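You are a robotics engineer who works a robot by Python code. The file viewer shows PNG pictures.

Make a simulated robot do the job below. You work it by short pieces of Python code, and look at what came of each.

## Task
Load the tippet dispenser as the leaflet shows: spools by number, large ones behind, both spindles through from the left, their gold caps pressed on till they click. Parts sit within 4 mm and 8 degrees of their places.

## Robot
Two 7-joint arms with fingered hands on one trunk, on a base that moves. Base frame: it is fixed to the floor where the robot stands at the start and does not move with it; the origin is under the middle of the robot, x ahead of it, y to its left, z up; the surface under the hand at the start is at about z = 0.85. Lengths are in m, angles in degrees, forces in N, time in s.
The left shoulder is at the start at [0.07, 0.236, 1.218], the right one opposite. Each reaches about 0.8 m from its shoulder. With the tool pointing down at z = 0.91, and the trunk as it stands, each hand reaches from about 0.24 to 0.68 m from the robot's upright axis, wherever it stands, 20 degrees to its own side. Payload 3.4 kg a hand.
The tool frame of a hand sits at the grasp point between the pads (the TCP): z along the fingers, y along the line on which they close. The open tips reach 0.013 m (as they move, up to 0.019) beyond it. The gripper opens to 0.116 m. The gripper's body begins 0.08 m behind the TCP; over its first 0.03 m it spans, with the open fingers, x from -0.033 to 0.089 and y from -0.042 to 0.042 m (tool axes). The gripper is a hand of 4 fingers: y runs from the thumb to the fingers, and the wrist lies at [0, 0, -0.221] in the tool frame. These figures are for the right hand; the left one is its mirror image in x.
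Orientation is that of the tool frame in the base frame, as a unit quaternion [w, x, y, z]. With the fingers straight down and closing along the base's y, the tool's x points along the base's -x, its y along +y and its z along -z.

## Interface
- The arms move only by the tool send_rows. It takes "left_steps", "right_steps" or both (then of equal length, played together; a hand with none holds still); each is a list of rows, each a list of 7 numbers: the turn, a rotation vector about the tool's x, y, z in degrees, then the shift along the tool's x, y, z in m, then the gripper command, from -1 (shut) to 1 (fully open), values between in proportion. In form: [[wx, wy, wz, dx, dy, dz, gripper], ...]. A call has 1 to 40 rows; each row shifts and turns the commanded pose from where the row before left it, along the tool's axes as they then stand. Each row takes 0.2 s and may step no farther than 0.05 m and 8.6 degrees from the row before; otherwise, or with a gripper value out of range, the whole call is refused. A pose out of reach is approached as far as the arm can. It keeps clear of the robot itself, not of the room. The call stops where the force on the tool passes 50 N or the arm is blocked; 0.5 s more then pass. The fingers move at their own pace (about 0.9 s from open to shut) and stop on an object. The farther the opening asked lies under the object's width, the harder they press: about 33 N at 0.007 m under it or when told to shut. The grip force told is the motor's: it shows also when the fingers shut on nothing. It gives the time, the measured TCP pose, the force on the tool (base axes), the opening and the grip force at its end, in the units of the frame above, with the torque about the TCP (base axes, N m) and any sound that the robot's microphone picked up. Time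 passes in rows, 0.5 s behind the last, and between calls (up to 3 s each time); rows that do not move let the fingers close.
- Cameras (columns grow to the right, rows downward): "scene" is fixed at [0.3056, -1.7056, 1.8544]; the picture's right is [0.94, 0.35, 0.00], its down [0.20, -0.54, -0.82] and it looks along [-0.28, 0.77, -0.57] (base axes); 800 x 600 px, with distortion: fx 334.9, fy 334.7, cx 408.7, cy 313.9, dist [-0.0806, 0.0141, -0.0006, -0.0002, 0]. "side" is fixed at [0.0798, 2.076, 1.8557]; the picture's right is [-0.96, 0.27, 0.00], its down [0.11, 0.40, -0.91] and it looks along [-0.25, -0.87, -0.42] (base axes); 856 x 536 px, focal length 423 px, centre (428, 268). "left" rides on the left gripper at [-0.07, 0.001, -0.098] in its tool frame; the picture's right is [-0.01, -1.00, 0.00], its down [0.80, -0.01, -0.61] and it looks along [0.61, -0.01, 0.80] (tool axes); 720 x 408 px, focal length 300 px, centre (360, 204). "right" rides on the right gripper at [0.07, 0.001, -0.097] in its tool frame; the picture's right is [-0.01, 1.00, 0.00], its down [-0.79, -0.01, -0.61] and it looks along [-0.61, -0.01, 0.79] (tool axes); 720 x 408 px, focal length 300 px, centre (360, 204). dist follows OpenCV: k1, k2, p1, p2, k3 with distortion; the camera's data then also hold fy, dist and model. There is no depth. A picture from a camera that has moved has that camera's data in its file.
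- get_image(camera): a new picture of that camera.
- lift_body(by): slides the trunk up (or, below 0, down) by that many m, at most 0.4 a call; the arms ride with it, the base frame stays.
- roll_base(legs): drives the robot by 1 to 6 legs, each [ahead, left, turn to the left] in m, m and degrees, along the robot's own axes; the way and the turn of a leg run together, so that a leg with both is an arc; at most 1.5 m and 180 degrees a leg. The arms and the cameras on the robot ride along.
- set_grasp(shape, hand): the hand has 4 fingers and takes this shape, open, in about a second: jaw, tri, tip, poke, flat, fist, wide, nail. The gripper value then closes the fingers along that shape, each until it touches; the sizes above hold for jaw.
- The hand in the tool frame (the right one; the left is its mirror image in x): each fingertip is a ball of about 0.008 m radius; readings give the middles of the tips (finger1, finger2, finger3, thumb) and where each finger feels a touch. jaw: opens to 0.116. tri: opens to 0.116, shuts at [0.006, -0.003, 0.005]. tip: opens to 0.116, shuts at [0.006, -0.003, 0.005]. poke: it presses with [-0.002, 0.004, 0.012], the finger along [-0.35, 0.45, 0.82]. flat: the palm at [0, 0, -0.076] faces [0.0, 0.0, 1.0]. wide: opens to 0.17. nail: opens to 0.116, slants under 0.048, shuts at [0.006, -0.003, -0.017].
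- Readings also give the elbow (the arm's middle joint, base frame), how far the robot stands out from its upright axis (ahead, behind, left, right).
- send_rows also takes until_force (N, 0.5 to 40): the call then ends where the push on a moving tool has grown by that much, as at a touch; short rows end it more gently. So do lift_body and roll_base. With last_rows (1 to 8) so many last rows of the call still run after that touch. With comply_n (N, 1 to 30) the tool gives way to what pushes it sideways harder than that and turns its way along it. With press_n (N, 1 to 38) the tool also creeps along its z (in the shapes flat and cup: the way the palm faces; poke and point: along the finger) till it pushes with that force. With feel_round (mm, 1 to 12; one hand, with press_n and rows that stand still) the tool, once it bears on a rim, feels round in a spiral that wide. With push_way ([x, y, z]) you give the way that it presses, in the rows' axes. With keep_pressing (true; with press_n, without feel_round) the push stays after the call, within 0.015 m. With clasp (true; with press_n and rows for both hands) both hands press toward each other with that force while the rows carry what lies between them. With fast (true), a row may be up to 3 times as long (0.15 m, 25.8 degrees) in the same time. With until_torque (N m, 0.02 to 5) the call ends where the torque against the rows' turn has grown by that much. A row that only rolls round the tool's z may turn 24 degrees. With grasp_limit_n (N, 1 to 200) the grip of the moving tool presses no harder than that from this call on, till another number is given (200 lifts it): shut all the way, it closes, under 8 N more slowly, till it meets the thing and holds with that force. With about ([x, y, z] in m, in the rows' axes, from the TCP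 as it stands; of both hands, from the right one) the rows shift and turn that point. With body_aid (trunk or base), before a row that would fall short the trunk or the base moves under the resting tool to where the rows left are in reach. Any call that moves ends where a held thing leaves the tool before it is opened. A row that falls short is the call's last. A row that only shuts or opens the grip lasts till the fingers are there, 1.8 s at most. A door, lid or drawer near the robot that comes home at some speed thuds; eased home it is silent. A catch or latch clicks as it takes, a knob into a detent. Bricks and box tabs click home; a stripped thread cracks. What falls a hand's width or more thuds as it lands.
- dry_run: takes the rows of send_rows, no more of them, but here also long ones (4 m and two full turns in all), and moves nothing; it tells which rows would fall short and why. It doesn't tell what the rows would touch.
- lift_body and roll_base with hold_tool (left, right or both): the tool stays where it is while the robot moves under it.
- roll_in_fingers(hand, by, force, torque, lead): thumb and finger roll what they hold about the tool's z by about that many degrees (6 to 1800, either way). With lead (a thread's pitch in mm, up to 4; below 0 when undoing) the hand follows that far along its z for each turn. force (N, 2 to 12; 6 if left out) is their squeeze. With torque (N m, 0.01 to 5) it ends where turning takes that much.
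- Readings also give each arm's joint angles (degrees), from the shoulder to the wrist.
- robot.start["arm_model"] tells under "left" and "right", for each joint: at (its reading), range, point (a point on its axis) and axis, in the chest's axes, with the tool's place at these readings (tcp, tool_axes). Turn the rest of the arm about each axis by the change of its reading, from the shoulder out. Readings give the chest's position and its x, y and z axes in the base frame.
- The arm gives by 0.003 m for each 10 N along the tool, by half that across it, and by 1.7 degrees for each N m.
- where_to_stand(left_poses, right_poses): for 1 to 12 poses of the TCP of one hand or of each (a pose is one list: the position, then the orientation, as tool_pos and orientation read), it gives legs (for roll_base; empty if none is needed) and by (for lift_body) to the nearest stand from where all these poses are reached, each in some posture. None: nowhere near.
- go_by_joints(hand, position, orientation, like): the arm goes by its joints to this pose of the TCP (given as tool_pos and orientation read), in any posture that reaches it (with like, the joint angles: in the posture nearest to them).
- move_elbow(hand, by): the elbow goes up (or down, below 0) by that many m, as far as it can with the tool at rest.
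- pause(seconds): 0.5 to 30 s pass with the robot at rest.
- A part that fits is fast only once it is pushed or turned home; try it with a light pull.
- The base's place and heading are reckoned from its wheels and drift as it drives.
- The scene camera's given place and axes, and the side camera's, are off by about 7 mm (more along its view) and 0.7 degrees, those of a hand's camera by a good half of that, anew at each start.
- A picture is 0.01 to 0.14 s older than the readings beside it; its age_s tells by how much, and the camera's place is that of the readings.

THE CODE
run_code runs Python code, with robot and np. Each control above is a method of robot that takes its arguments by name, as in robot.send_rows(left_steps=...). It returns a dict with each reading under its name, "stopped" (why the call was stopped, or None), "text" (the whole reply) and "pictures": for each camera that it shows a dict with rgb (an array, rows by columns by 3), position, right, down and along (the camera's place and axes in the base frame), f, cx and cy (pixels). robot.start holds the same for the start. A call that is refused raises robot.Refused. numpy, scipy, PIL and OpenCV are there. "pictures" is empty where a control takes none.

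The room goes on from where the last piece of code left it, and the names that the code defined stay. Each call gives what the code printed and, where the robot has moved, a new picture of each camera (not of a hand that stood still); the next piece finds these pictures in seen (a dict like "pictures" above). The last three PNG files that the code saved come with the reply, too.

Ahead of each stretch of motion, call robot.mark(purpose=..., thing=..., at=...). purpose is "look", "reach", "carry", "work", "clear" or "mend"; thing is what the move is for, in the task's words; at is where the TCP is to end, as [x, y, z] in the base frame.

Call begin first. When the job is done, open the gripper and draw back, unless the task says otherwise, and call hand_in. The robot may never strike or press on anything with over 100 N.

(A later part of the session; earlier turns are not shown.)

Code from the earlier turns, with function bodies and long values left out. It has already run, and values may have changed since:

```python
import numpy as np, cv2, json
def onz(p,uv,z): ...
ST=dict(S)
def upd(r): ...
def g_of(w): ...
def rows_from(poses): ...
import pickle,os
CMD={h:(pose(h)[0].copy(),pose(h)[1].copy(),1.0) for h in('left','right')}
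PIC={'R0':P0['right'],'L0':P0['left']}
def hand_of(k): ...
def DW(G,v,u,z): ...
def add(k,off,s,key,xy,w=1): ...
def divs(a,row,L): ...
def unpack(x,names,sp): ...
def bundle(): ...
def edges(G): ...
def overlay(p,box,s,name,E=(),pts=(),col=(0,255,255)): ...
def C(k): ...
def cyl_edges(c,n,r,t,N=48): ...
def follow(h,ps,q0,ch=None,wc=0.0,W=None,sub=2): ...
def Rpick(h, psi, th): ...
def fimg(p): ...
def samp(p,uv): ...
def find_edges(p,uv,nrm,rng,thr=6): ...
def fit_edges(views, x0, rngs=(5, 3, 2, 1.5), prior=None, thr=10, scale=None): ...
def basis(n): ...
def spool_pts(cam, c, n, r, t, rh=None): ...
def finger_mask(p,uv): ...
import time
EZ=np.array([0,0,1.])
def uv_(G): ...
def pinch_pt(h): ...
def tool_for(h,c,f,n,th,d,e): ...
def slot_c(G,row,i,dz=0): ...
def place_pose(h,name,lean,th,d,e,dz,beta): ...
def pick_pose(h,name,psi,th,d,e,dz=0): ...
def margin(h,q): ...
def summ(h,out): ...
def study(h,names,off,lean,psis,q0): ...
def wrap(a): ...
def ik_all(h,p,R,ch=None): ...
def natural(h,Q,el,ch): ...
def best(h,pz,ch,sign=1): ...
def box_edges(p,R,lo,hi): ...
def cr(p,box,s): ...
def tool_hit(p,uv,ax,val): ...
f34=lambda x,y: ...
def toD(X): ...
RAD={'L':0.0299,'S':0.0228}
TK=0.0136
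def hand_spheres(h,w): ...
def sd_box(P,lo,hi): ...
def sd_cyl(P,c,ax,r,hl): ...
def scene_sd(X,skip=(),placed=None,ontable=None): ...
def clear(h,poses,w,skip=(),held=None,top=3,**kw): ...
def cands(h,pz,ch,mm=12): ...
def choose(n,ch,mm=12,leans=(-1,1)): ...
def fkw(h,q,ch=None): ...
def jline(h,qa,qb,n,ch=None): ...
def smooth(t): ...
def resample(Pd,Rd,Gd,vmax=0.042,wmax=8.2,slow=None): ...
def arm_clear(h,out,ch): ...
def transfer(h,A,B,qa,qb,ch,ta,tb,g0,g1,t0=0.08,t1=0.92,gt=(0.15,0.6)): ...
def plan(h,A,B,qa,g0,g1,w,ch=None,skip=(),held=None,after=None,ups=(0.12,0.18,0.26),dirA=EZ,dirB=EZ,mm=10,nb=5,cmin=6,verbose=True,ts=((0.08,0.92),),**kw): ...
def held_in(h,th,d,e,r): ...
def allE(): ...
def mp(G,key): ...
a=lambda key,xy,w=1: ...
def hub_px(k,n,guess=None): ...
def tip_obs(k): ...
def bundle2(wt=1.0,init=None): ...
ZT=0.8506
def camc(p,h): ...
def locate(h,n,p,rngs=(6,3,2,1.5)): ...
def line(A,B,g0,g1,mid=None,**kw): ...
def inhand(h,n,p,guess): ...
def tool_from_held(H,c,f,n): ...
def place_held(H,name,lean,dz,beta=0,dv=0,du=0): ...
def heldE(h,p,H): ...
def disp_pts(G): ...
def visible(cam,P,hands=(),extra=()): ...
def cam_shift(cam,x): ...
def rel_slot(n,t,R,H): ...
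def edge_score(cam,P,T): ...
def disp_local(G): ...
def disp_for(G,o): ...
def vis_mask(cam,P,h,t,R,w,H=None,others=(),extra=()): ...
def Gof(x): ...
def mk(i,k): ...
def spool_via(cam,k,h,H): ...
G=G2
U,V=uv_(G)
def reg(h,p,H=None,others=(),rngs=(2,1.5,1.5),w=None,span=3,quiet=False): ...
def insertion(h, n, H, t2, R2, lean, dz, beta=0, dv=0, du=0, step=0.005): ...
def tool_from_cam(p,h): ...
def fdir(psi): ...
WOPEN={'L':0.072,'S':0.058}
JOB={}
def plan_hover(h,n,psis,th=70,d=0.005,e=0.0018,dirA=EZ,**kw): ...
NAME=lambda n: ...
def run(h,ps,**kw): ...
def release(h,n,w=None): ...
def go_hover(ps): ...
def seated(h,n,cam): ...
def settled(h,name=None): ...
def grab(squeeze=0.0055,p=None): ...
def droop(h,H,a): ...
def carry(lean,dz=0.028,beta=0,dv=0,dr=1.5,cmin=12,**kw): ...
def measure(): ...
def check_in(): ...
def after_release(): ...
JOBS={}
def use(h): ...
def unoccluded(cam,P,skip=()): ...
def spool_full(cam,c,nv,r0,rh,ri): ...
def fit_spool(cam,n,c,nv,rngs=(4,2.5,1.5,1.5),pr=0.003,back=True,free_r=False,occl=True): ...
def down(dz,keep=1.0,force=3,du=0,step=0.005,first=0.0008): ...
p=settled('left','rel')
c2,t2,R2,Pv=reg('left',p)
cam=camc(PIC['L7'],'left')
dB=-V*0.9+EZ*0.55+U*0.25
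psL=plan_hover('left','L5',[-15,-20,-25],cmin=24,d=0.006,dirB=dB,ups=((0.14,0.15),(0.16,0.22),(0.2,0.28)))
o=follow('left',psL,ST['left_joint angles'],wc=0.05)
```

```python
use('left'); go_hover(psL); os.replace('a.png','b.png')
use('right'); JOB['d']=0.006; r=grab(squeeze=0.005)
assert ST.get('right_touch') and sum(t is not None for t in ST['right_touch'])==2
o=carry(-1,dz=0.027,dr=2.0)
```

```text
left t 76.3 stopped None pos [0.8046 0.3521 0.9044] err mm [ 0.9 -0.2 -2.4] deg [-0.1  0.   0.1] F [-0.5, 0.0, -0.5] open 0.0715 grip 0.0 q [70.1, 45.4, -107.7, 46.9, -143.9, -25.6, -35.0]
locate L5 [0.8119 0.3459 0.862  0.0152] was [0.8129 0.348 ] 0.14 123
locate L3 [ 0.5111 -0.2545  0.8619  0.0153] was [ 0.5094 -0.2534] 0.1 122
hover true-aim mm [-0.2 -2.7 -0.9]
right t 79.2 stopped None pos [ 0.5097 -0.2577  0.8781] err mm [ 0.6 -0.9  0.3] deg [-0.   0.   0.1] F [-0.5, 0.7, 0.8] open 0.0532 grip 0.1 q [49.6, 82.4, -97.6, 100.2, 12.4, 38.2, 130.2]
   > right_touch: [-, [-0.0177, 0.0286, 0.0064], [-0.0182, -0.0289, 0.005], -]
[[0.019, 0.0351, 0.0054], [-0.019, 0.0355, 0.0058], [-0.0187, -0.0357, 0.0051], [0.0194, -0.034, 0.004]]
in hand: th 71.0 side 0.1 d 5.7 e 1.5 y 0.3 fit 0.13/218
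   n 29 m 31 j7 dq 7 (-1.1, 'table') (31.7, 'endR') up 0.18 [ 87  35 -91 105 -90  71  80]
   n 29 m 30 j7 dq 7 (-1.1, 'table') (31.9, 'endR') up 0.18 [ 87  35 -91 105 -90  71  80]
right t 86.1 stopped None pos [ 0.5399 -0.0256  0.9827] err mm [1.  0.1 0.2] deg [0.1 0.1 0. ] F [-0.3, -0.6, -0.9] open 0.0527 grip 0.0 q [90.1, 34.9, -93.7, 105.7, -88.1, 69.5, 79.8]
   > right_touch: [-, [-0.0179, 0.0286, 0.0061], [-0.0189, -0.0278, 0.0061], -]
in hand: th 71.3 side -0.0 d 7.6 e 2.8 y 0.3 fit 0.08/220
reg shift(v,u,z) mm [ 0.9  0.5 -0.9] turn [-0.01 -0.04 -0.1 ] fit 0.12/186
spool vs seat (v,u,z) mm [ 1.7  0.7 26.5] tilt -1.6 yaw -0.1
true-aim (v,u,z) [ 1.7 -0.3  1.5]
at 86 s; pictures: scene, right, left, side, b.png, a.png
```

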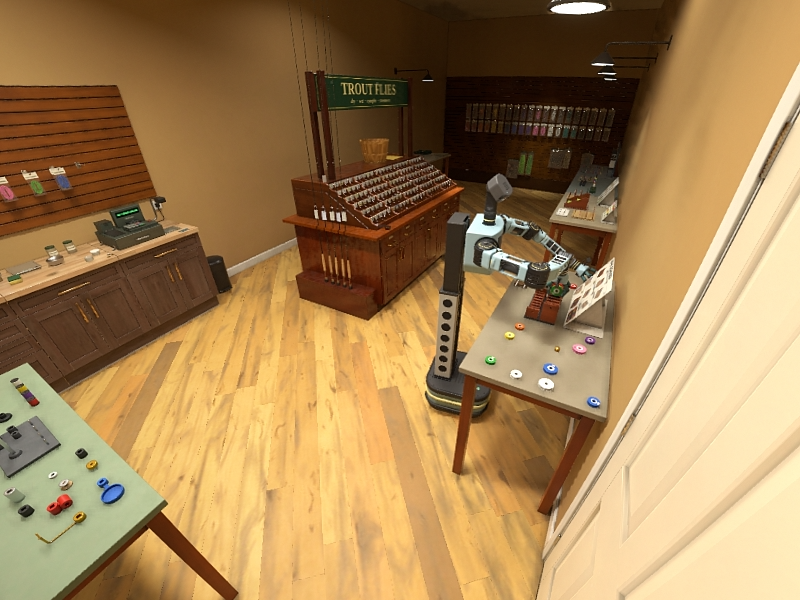

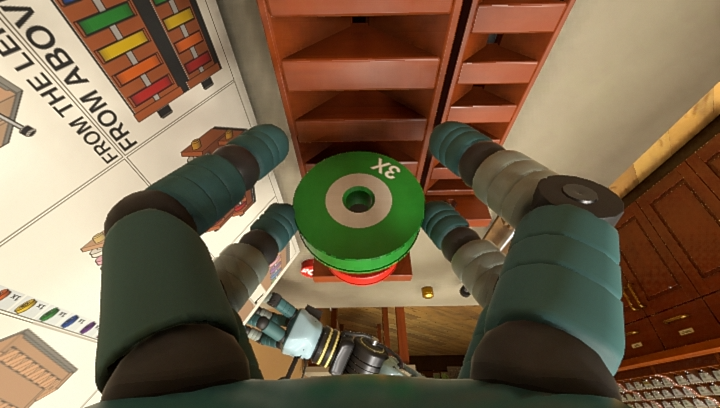

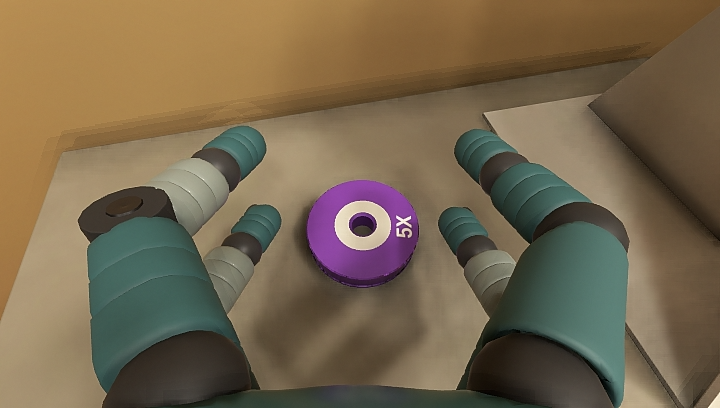

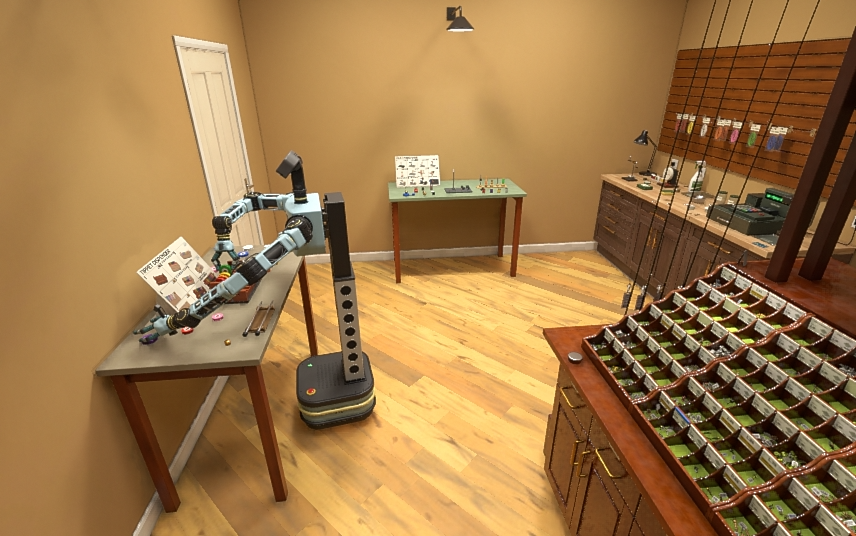

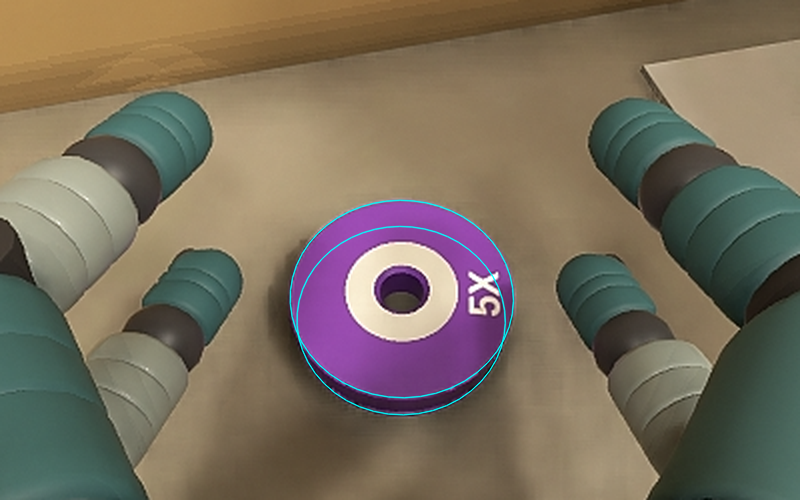

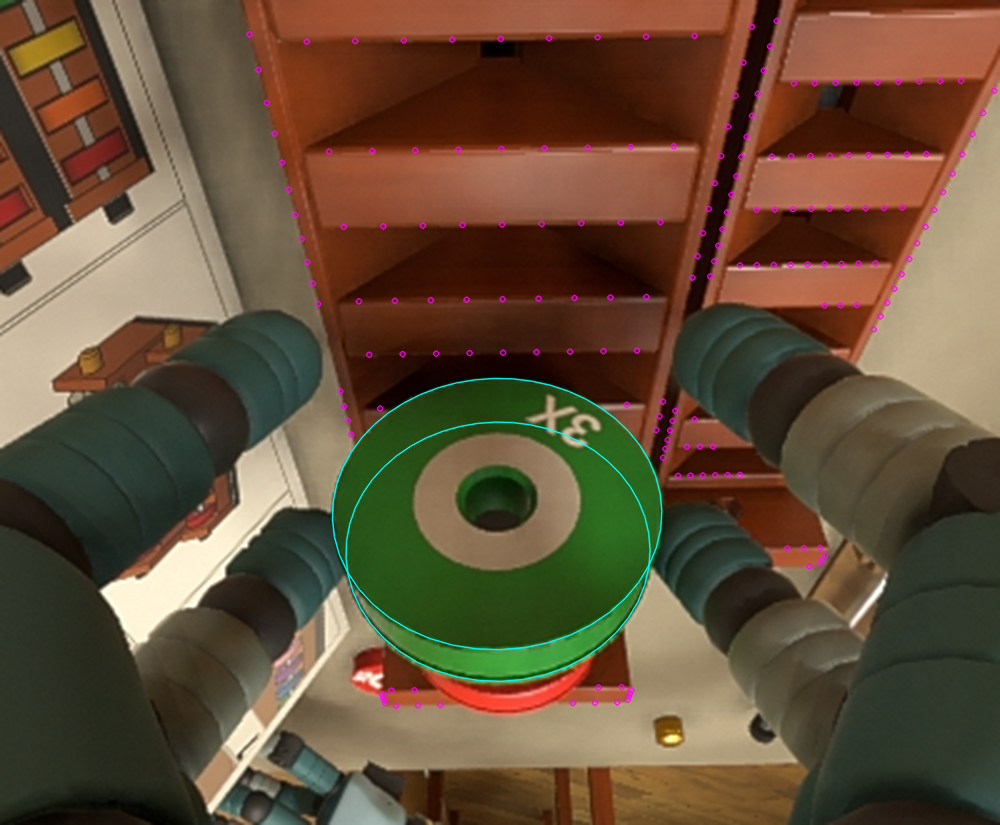

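```python
def put(dz,keep=0.5,**kw):
    h,n=JOB['h'],JOB['n']; r=down(dz,keep=keep,**kw); o,sl=check_in()
    if not r['stopped'] and np.abs(sl).max()<1.6 and abs(o[1])<0.0022: release(h,n,JOB.get('wrel')); after_release(); return True
    print('NOT RELEASED'); return False
if put(0.007):
    ps=plan_hover('right','L4',[-10,0,10,20],cmin=14,d=0.006)
```

```text
clear [(3.9, 'rear'), (18.8, 'pL2'), (47.8, 'endR')] shift [ -1.3  -1.3 -18.9]
right t 87.6 stopped None pos [ 0.536  -0.0274  0.9632] err mm [-1.3 -0.5 -0.4] deg [-0.   0.2 -0.1] F [0.8, -0.5, -0.9] open 0.0527 grip 0.1 q [87.8, 36.3, -95.7, 106.8, -90.5, 65.2, 79.5]
   > right_touch: [-, [-0.0182, 0.0283, 0.007], [-0.0183, -0.0277, 0.0061], -]
reg shift(v,u,z) mm [0.8 0.6 0.5] turn [-0.   -0.03 -0.07] fit 0.19/162
spool vs seat (v,u,z) mm [-0.8 -0.9  6.8] tilt 0.1 yaw -0.0
slip in fingers (v,u,z) mm [-0.   1.  -0.8] 0.31 99
right t 88.5 stopped None pos [ 0.5362 -0.027   0.9637] err mm [-1.1 -0.1  0.1] deg [ 0.   0.1 -0.1] F [0.5, 0.2, -0.2] open 0.068 grip 0.1 q [87.8, 36.2, -95.7, 106.7, -90.5, 65.2, 79.5]
L3 seat offset (v,u,z) mm [ 0.1  0.9 -1.5] 0.14 81
 psi -10 (24.2, 'L7') n 35 m 23 j4 (6.3, 'rear') (45.3, 'endR') 0.18 [  42   93 -100  105  118   43   64]
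 psi 0 (18.5, 'L7') n 35 m 28 j3 (6.3, 'rear') (49.4, 'endR') 0.18 [  62   95 -119   99   94   37   82]
 psi 10 (10.9, 'L7') n 34 m 29 j3 (6.3, 'rear') (48.5, 'endR') 0.18 [  62   93 -118   91   70   38  103]
 psi 20 (3.8, 'L7') n 32 m 29 j3 (6.3, 'rear') (20.5, 'endR') 0.12 [  62   91 -118   81   51   44  119]
at 88 s; pictures: scene, right, side, a.png
```

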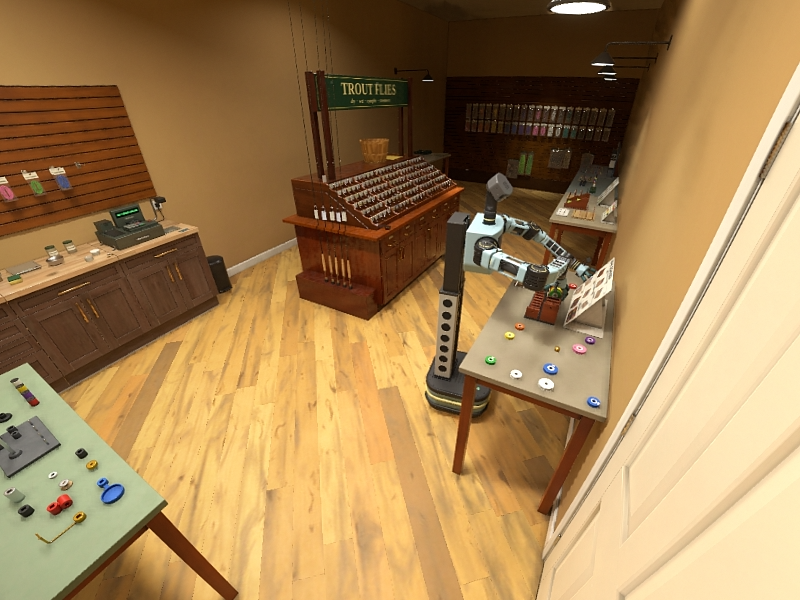

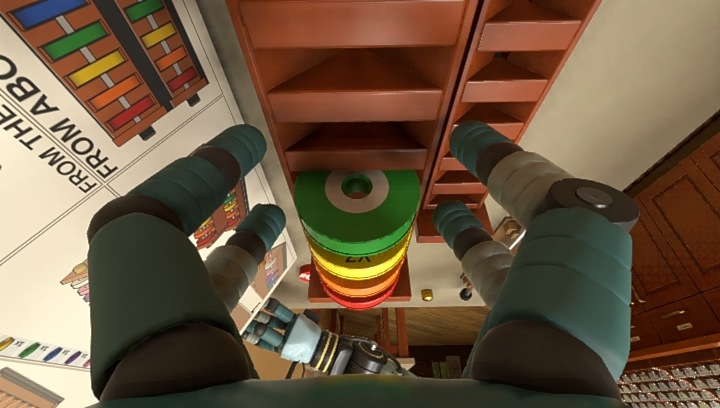

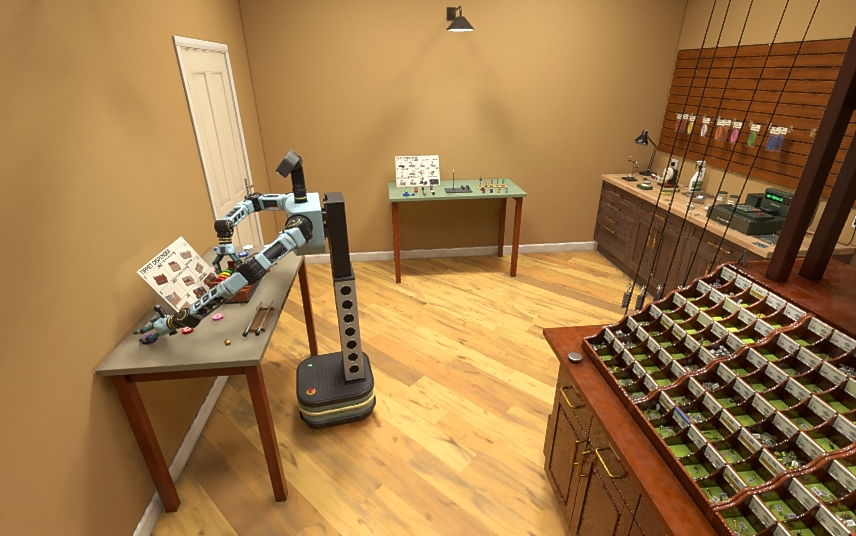

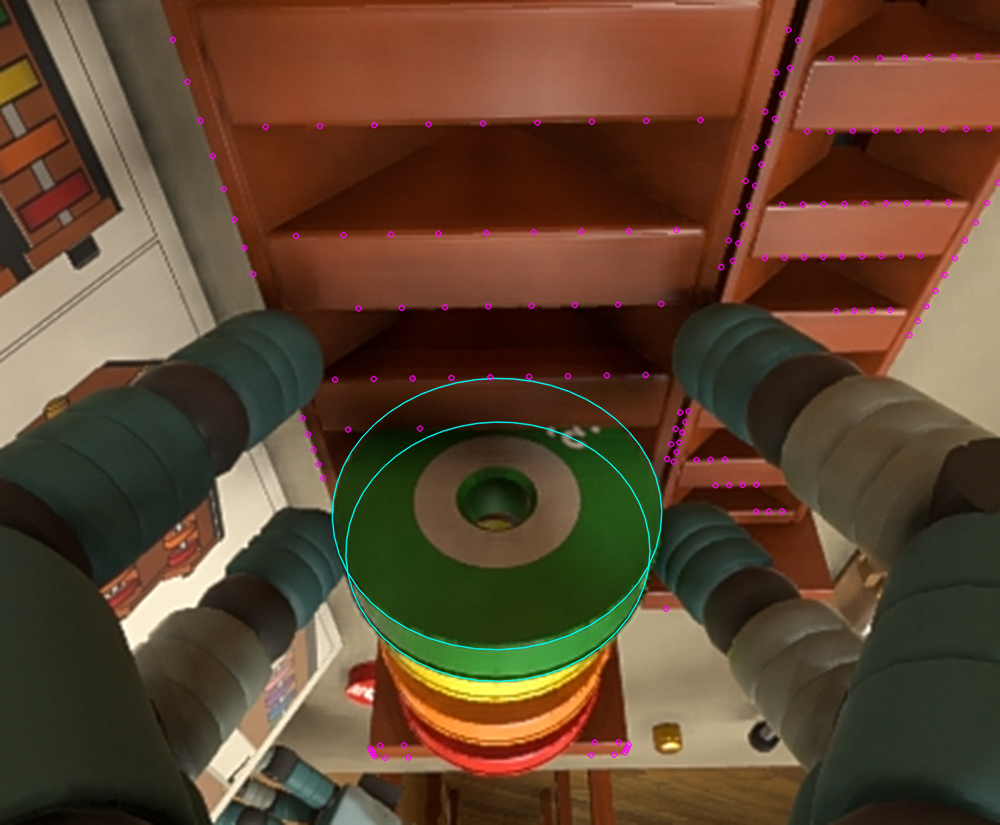

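```python
def held_ok(h): 
    t=ST.get(h+'_touch'); return bool(t) and t[1] is not None and t[2] is not None
_upd=upd
def upd(r):
    for h in('left','right'): ST.pop(h+'_touch',None)
    return _upd(r)
go_hover(ps); r=grab(squeeze=0.005); assert held_ok('right')
o=carry(-1,dz=0.027,dr=1.2)
```

```text
right t 96.6 stopped None pos [ 0.5286 -0.5084  0.9069] err mm [ 2.1 -0.8  0.1] deg [-0.1 -0.2 -0.1] F [-0.5, 0.3, -0.5] open 0.0709 grip 0.0 q [46.5, 99.2, -100.7, 111.8, 120.2, 40.0, 60.5]
locate L4 [ 0.5366 -0.5101  0.8627  0.0153] was [ 0.5365 -0.5094] 0.11 122
locate L4 [ 0.5366 -0.5101  0.8627  0.0153] was [ 0.5365 -0.5094] 0.11 122
hover true-aim mm [ 1.1 -0.7  0.2]
right t 99.0 stopped None pos [ 0.5339 -0.5095  0.877 ] err mm [ 2.  -0.5 -0.8] deg [-0.  -0.2 -0.2] F [0.0, 0.2, -0.1] open 0.0538 grip 0.2 q [44.9, 93.3, -102.1, 105.7, 118.4, 42.7, 63.4]
   > right_touch: [-, [-0.0181, 0.0288, 0.0056], [-0.0189, -0.0288, 0.0038], -]
[[0.0188, 0.0331, 0.0041], [-0.0185, 0.0363, 0.0042], [-0.0192, -0.0359, 0.0042], [0.0184, -0.0348, 0.0049]]
in hand: th 70.9 side -0.1 d 4.0 e 0.8 y 0.8 fit 0.12/218
   n 35 m 32 j4 dq 14 (-0.4, 'table') (25.2, 'endR') up 0.12 [ 86  41 -90 109 -90  71  77]
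   n 35 m 32 j6 dq 14 (-0.4, 'table') (25.0, 'endR') up 0.12 [ 88  41 -92 109 -89  69  77]
right t 107.0 stopped None pos [ 0.5352 -0.0536  0.981 ] err mm [0.8 1.1 0.5] deg [-0.1 -0.2  0.2] F [0.3, 0.1, 0.3] open 0.0532 grip 0.0 q [87.7, 41.1, -92.5, 109.7, -89.5, 69.3, 77.4]
   > right_touch: [-, [-0.0185, 0.0287, 0.0045], [-0.0194, -0.0295, 0.005], -]
in hand: th 72.7 side -0.2 d 4.8 e 1.2 y 0.8 fit 0.09/219
reg shift(v,u,z) mm [ 0.1 -0.3  0.5] turn [ 0.02 -0.05 -0.09] fit 0.14/182
spool vs seat (v,u,z) mm [ 1.6  1.3 26.6] tilt 0.5 yaw -0.3
true-aim (v,u,z) [1.7 0.8 0.5]
at 107 s; pictures: scene, right, side, a.png
```

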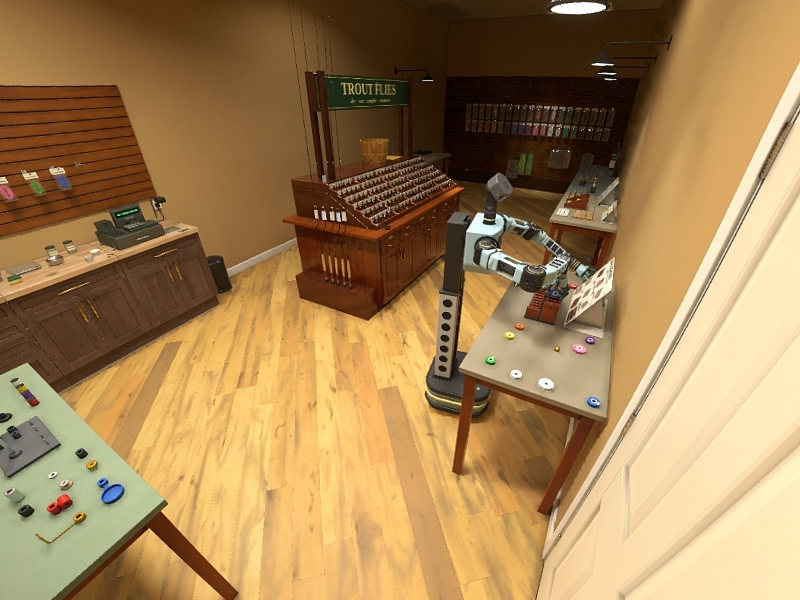

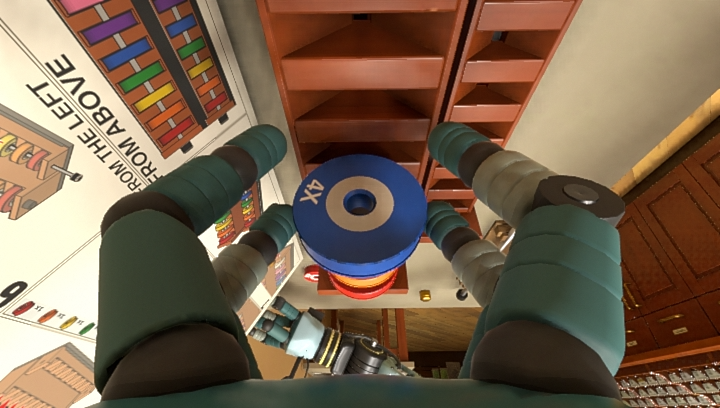

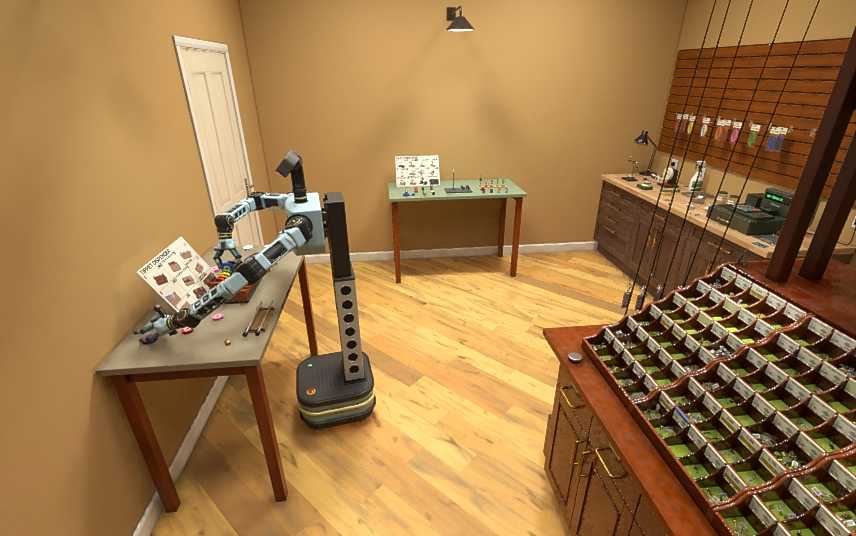

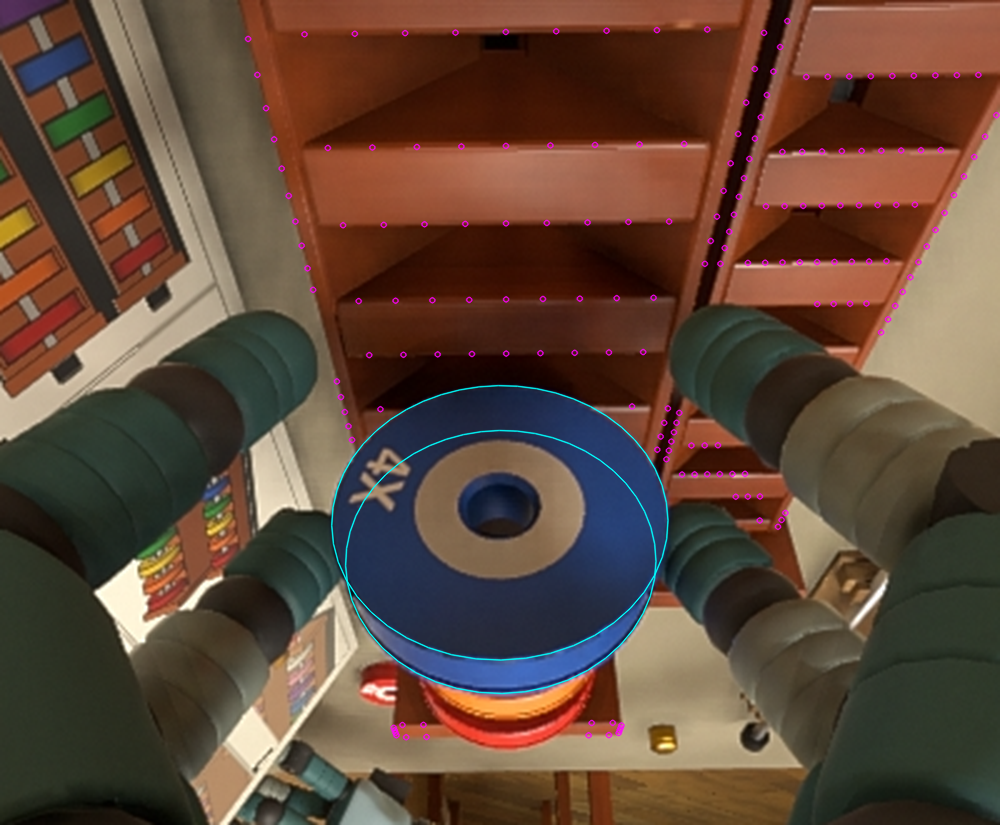

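```python
ok=put(0.008,keep=0.3)
def plan_both(h,n,psis,lean,th=70,d=0.006,e=0.0018,beta=0,dv=0,dz=0.028,nb=8,hk={},ck={}):
    out=[]; A=CMD[h]; g=g_of(WOPEN[n[0]]); H=held_in(h,th,d,e,RAD[n[0]]); Hd=droop(h,H,2); B=place_held(Hd,n,lean,dz,beta,dv); B2=place_held(Hd,n,lean,dz-0.015,beta,dv)
    for psi in psis:
        pk=pick_pose(h,n,psi,th,d,e); c=[x for x in clear(h,[pk],WOPEN[n[0]],skip=(n,),top=2) if x[1]!='table'][0]; hov=(pk[0]+[0,0,0.028]-0.006*fdir(psi),pk[1])
        rr=plan(h,A,hov,ST[h+'_joint angles'],A[2],g,max(WOPEN[n[0]],(A[2]+1)*0.058),after=pk,verbose=False,nb=nb,**{'cmin':14,**hk}); seenq=[]
        for r in rr:
            if any(np.linalg.norm(r['qend']-q)<40 for q in seenq): continue
            seenq.append(r['qend'])
            r2=plan(h,pk,B,r['qend'],0,0,2*RAD[n[0]]-0.007,skip=(n,),held=H,after=B2,verbose=False,nb=3,**{'cmin':12,**ck})
            if r2:
                out.append((r['cost']+r2[0]['cost']+max(0,14-c[0]),psi,r,pk)); print(' psi',psi,c,'go n',r['n'],'m %.0f j%d'%(r['m'],r['j']),r['clm'],np.round(r['qend']).astype(int),'| carry n',r2[0]['n'],'m %.0f j%d'%(r2[0]['m'],r2[0]['j']),np.round(r2[0]['q']).astype(int))
        if not rr: print(' psi',psi,'no way')
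    for _,psi,r,pk in sorted(out,key=lambda x:x[0]):
        t=robot.dry_run(**{h+'_steps':rows_from(r['ps'])[:40]})['text']
        if 'every row is in reach' in t: JOB.clear(); JOB.update(h=h,n=n,psi=psi,th=th,d=d,e=e,pk=pk); print('chose',psi,r['n']); return r['ps']
        print('dry run:',psi,t[:150])
t=time.time(); psR=plan_both('right','L6',[-25,-20,60,70],+1); print(time.time()-t)
```

```text
clear [(2.6, 'rear'), (17.0, 'pL3'), (46.5, 'pL2')] shift [ -0.6  -0.5 -18.5]
right t 108.8 stopped None pos [ 0.5352 -0.0553  0.9621] err mm [ 1.5 -0.3  0.1] deg [ 0.1 -0.2  0.1] F [0.9, 0.2, -1.2] open 0.0532 grip 0.1 q [88.4, 40.7, -95.6, 109.2, -89.5, 66.9, 77.7]
   > right_touch: [-, [-0.0195, 0.0285, 0.0045], [-0.0186, -0.0289, 0.0056], -]
reg shift(v,u,z) mm [ 0.8  0.1 -1. ] turn [ 0.09  0.22 -0.03] fit 0.16/171
spool vs seat (v,u,z) mm [1.2 0.4 7.3] tilt 0.2 yaw 0.2
slip in fingers (v,u,z) mm [-0.2  0.1 -0.1] 0.13 109
right t 109.9 stopped None pos [ 0.5352 -0.0553  0.9621] err mm [ 1.5 -0.3  0.1] deg [ 0.1 -0.2  0.1] F [0.2, -1.1, -0.1] open 0.0682 grip 0.1 q [88.4, 40.7, -95.6, 109.2, -89.5, 66.9, 77.7]
L4 seat offset (v,u,z) mm [ 0.1  0.4 -0.4] 0.17 82
 psi -25 (10.2, 'capR') go n 31 m 2 j7 (54.3, 'endR') [  41   53  -79  101  -20  -71 -163] | carry n 30 m 4 j7 [ 101   16 -106   91  -82   94  -97]
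 psi -25 (10.2, 'capR') go n 36 m 3 j5 (52.5, 'endR') [ 19  47 -50 101 152  65   3] | carry n 32 m 2 j6 [  87   17  -90   91   85 -107   83]
 psi -20 (8.9, 'capR') go n 31 m 2 j7 (54.5, 'endR') [  39   56  -77  103  -22  -65 -164] | carry n 30 m 4 j7 [ 100   16 -106   91  -82   95  -97]
 psi 60 (9.4, 'capR') go n 28 m 14 j7 (26.4, 'endR') [ 58  54 -93  46   1  63 152] | carry n 21 m 7 j6 [  92   17  -96   91   89 -102   83]
 psi 70 no way
chose 60 28
21.739038944244385
at 110 s; pictures: scene, right, side, a.png
```

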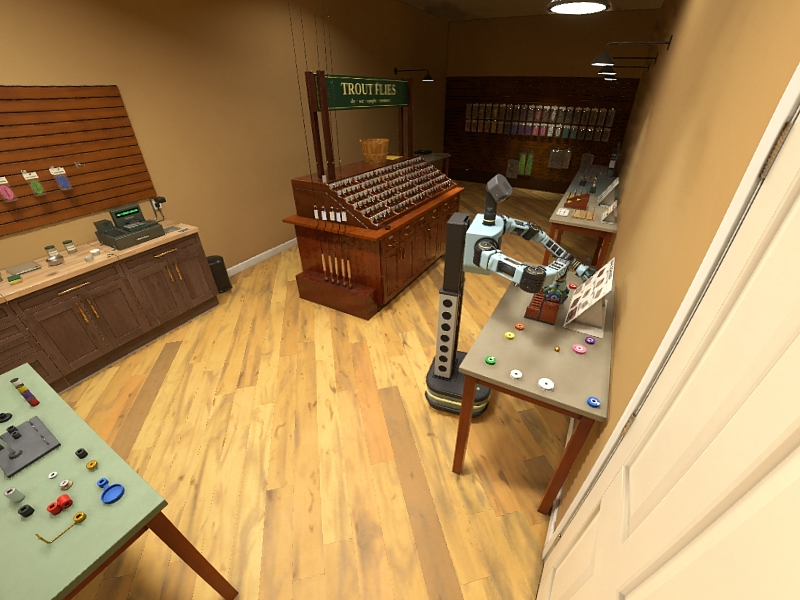

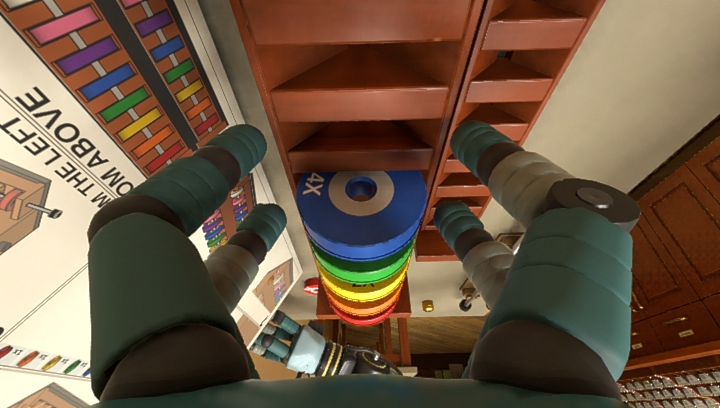

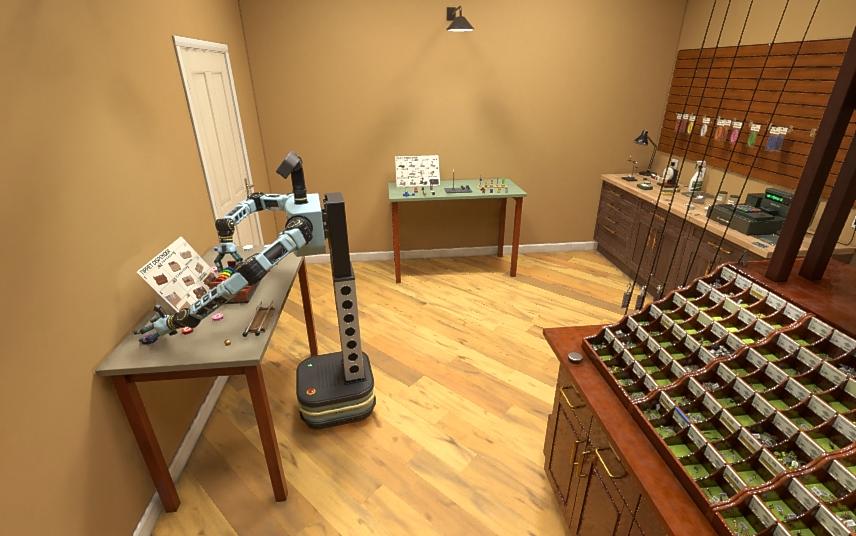

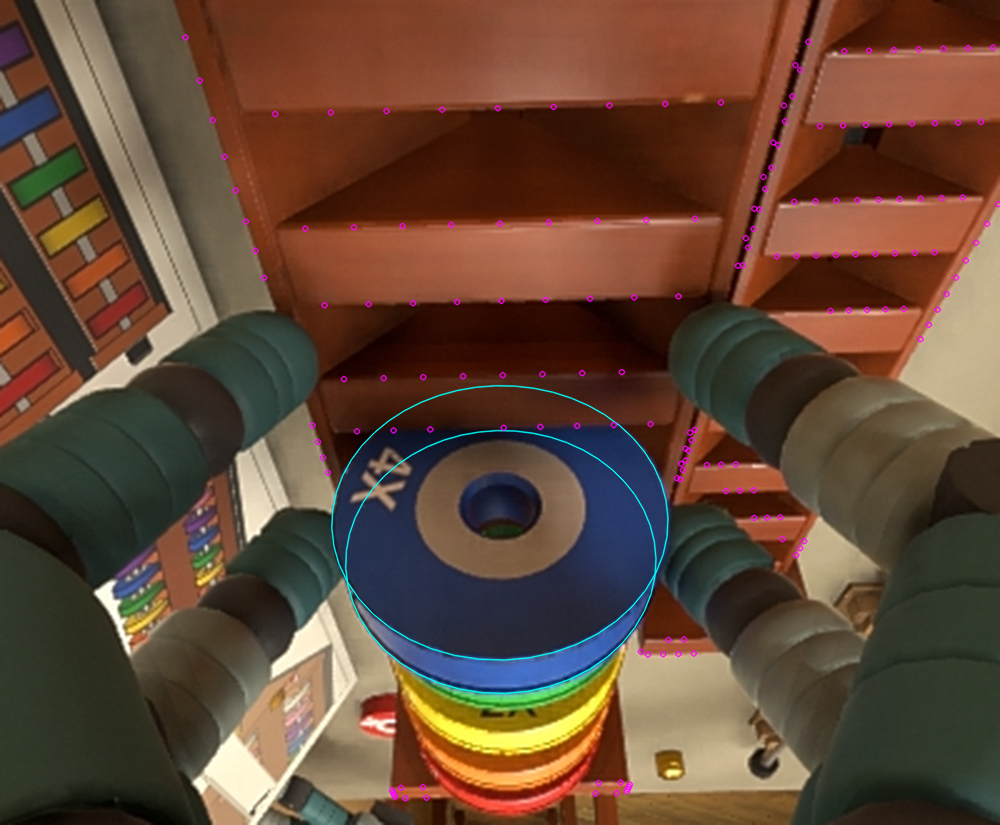

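```python
JOBS['right']=dict(JOB); go_hover(psR)
use('left'); h='left'; n='L5'; H=held_in(h,70,0.006,0.0018,RAD['L']); pk=JOB['pk']; q=follow(h,[pk],ST['left_joint angles'],wc=0.05)[0][0]
dA=-V*0.7+EZ*0.75+U*0.2
for lean in(-1,1):
    print(lean); rr=plan(h,pk,place_held(droop(h,H,3),n,lean,0.028),q,0,0,0.053,skip=(n,),held=H,after=place_held(droop(h,H,3),n,lean,0.01),dirA=dA,ups=((0.22,0.16),(0.28,0.2)),cmin=18,nb=6)
```

```text
right t 116.5 stopped None pos [ 0.6634 -0.3349  0.9079] err mm [ 1.1 -2.2  1.1] deg [ 0.1 -0.2 -0.1] F [-0.6, 0.5, 0.2] open 0.0708 grip 0.0 q [57.1, 59.5, -86.2, 54.2, -5.9, 60.0, 156.2]
locate L6 [ 0.6678 -0.3244  0.863   0.0152] was [ 0.6674 -0.3239] 0.08 121
-1
1
   n 23 m 19 j6 dq 22 (-0.0, 'table') (27.7, 'leaflet') up (0.22, 0.16) [  67   16  -68   92 -103   91   60]
   n 23 m 15 j6 dq 27 (-0.0, 'table') (27.4, 'leaflet') up (0.22, 0.16) [  63   14  -63   92 -108   94   59]
at 116 s; pictures: scene, right, side, a.png
```

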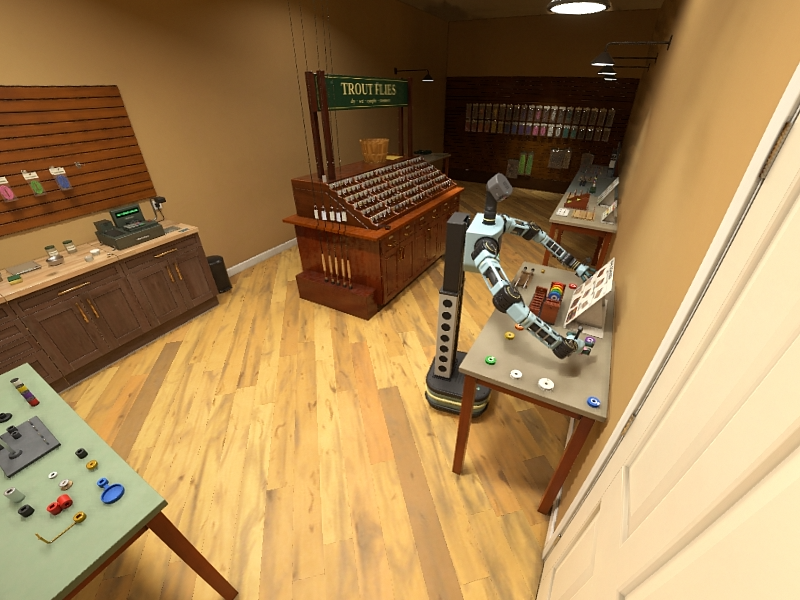

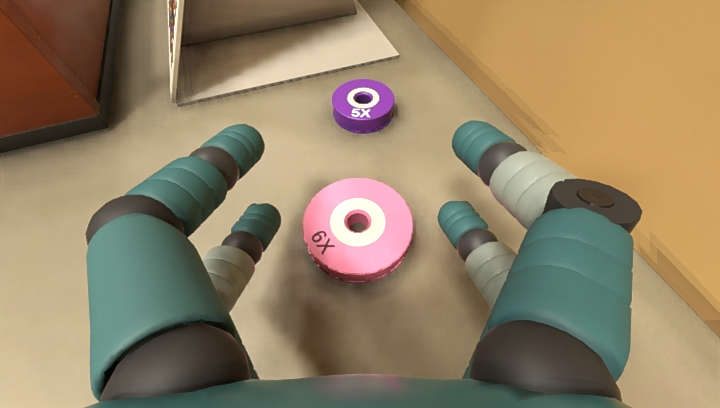

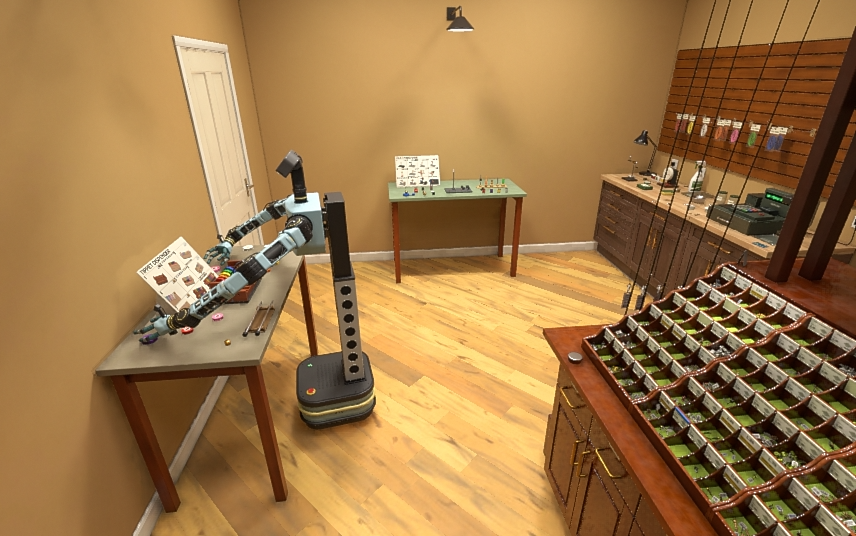

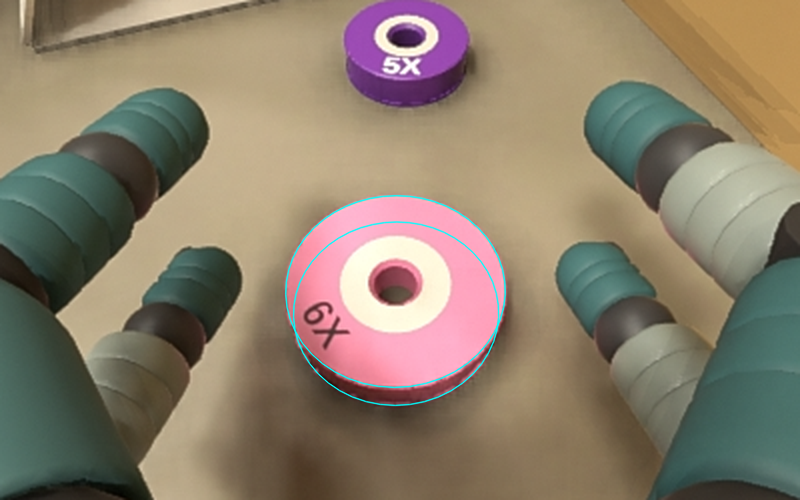

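```python
use('right'); r=grab(squeeze=0.005); assert held_ok('right')
o=carry(+1,dz=0.028,dr=1.2,nb=4)
```

```text
locate L6 [ 0.6678 -0.3244  0.863   0.0152] was [ 0.6674 -0.3239] 0.08 121
hover true-aim mm [ 0.3 -1.5  0.9]
right t 118.6 stopped None pos [ 0.6675 -0.3288  0.878 ] err mm [ 2.  -1.5  0.4] deg [-0.  -0.2 -0. ] F [0.1, -0.2, 0.1] open 0.0532 grip 0.0 q [54.4, 53.5, -85.6, 45.5, -4.7, 62.5, 153.0]
   > right_touch: [-, [-0.0176, 0.0278, 0.006], [-0.0175, -0.0287, 0.0067], -]
[[0.0189, 0.0339, 0.0049], [-0.0188, 0.0362, 0.0054], [-0.0184, -0.0363, 0.0049], [0.0183, -0.0334, 0.005]]
in hand: th 70.4 side 0.4 d 7.1 e 2.1 y 0.5 fit 0.10/213
   n 23 m 4 j6 dq 20 (-1.7, 'table') (63.5, 'endR') up 0.26 [  91   17  -95   91   89 -103   83]
   n 24 m 5 j6 dq 20 (-1.7, 'table') (60.1, 'pL4') up 0.26 [  92   17  -97   91   90 -102   83]
right hand would fall short: row 17, 18, 19, 20, 21, 22 (row 17: joint 1, 2 at its end (1 is at the shoulder); short by 0.004 m and 2.0 degrees; another posture of the arm reaches the last pose; with 
right t 124.8 stopped None pos [ 0.5479 -0.1021  1.1023] err mm [ 17.9 -30.1 117.9] deg [ 14.3 -13.8 -13.6] F [-0.7, 0.7, 0.0] open 0.0527 grip 0.0 q [-65.4, 146.6, 80.5, 105.2, 101.7, -90.2, 94.2]
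   > right_touch: [-, [-0.0179, 0.0288, 0.0057], [-0.0188, -0.0279, 0.0072], -]
   > right hand out of reach, approached as far as the arm can: row 18 (row 18: joint 1, 2 at its end (1 is at the shoulder); short by 0.011 m and 6.0 degrees)
in hand: th 75.0 side 0.4 d 7.9 e 1.9 y 1.1 fit 0.10/216
reg shift(v,u,z) mm [ 0.4  1.1 -0.3] turn [-0.   -0.13 -0.03] fit 0.16/205
spool vs seat (v,u,z) mm [ 18.3 -24.5 138.6] tilt 14.0 yaw 12.2
true-aim (v,u,z) [ 20.8 -27.  117.3]
at 125 s; pictures: scene, right, side, a.png
```

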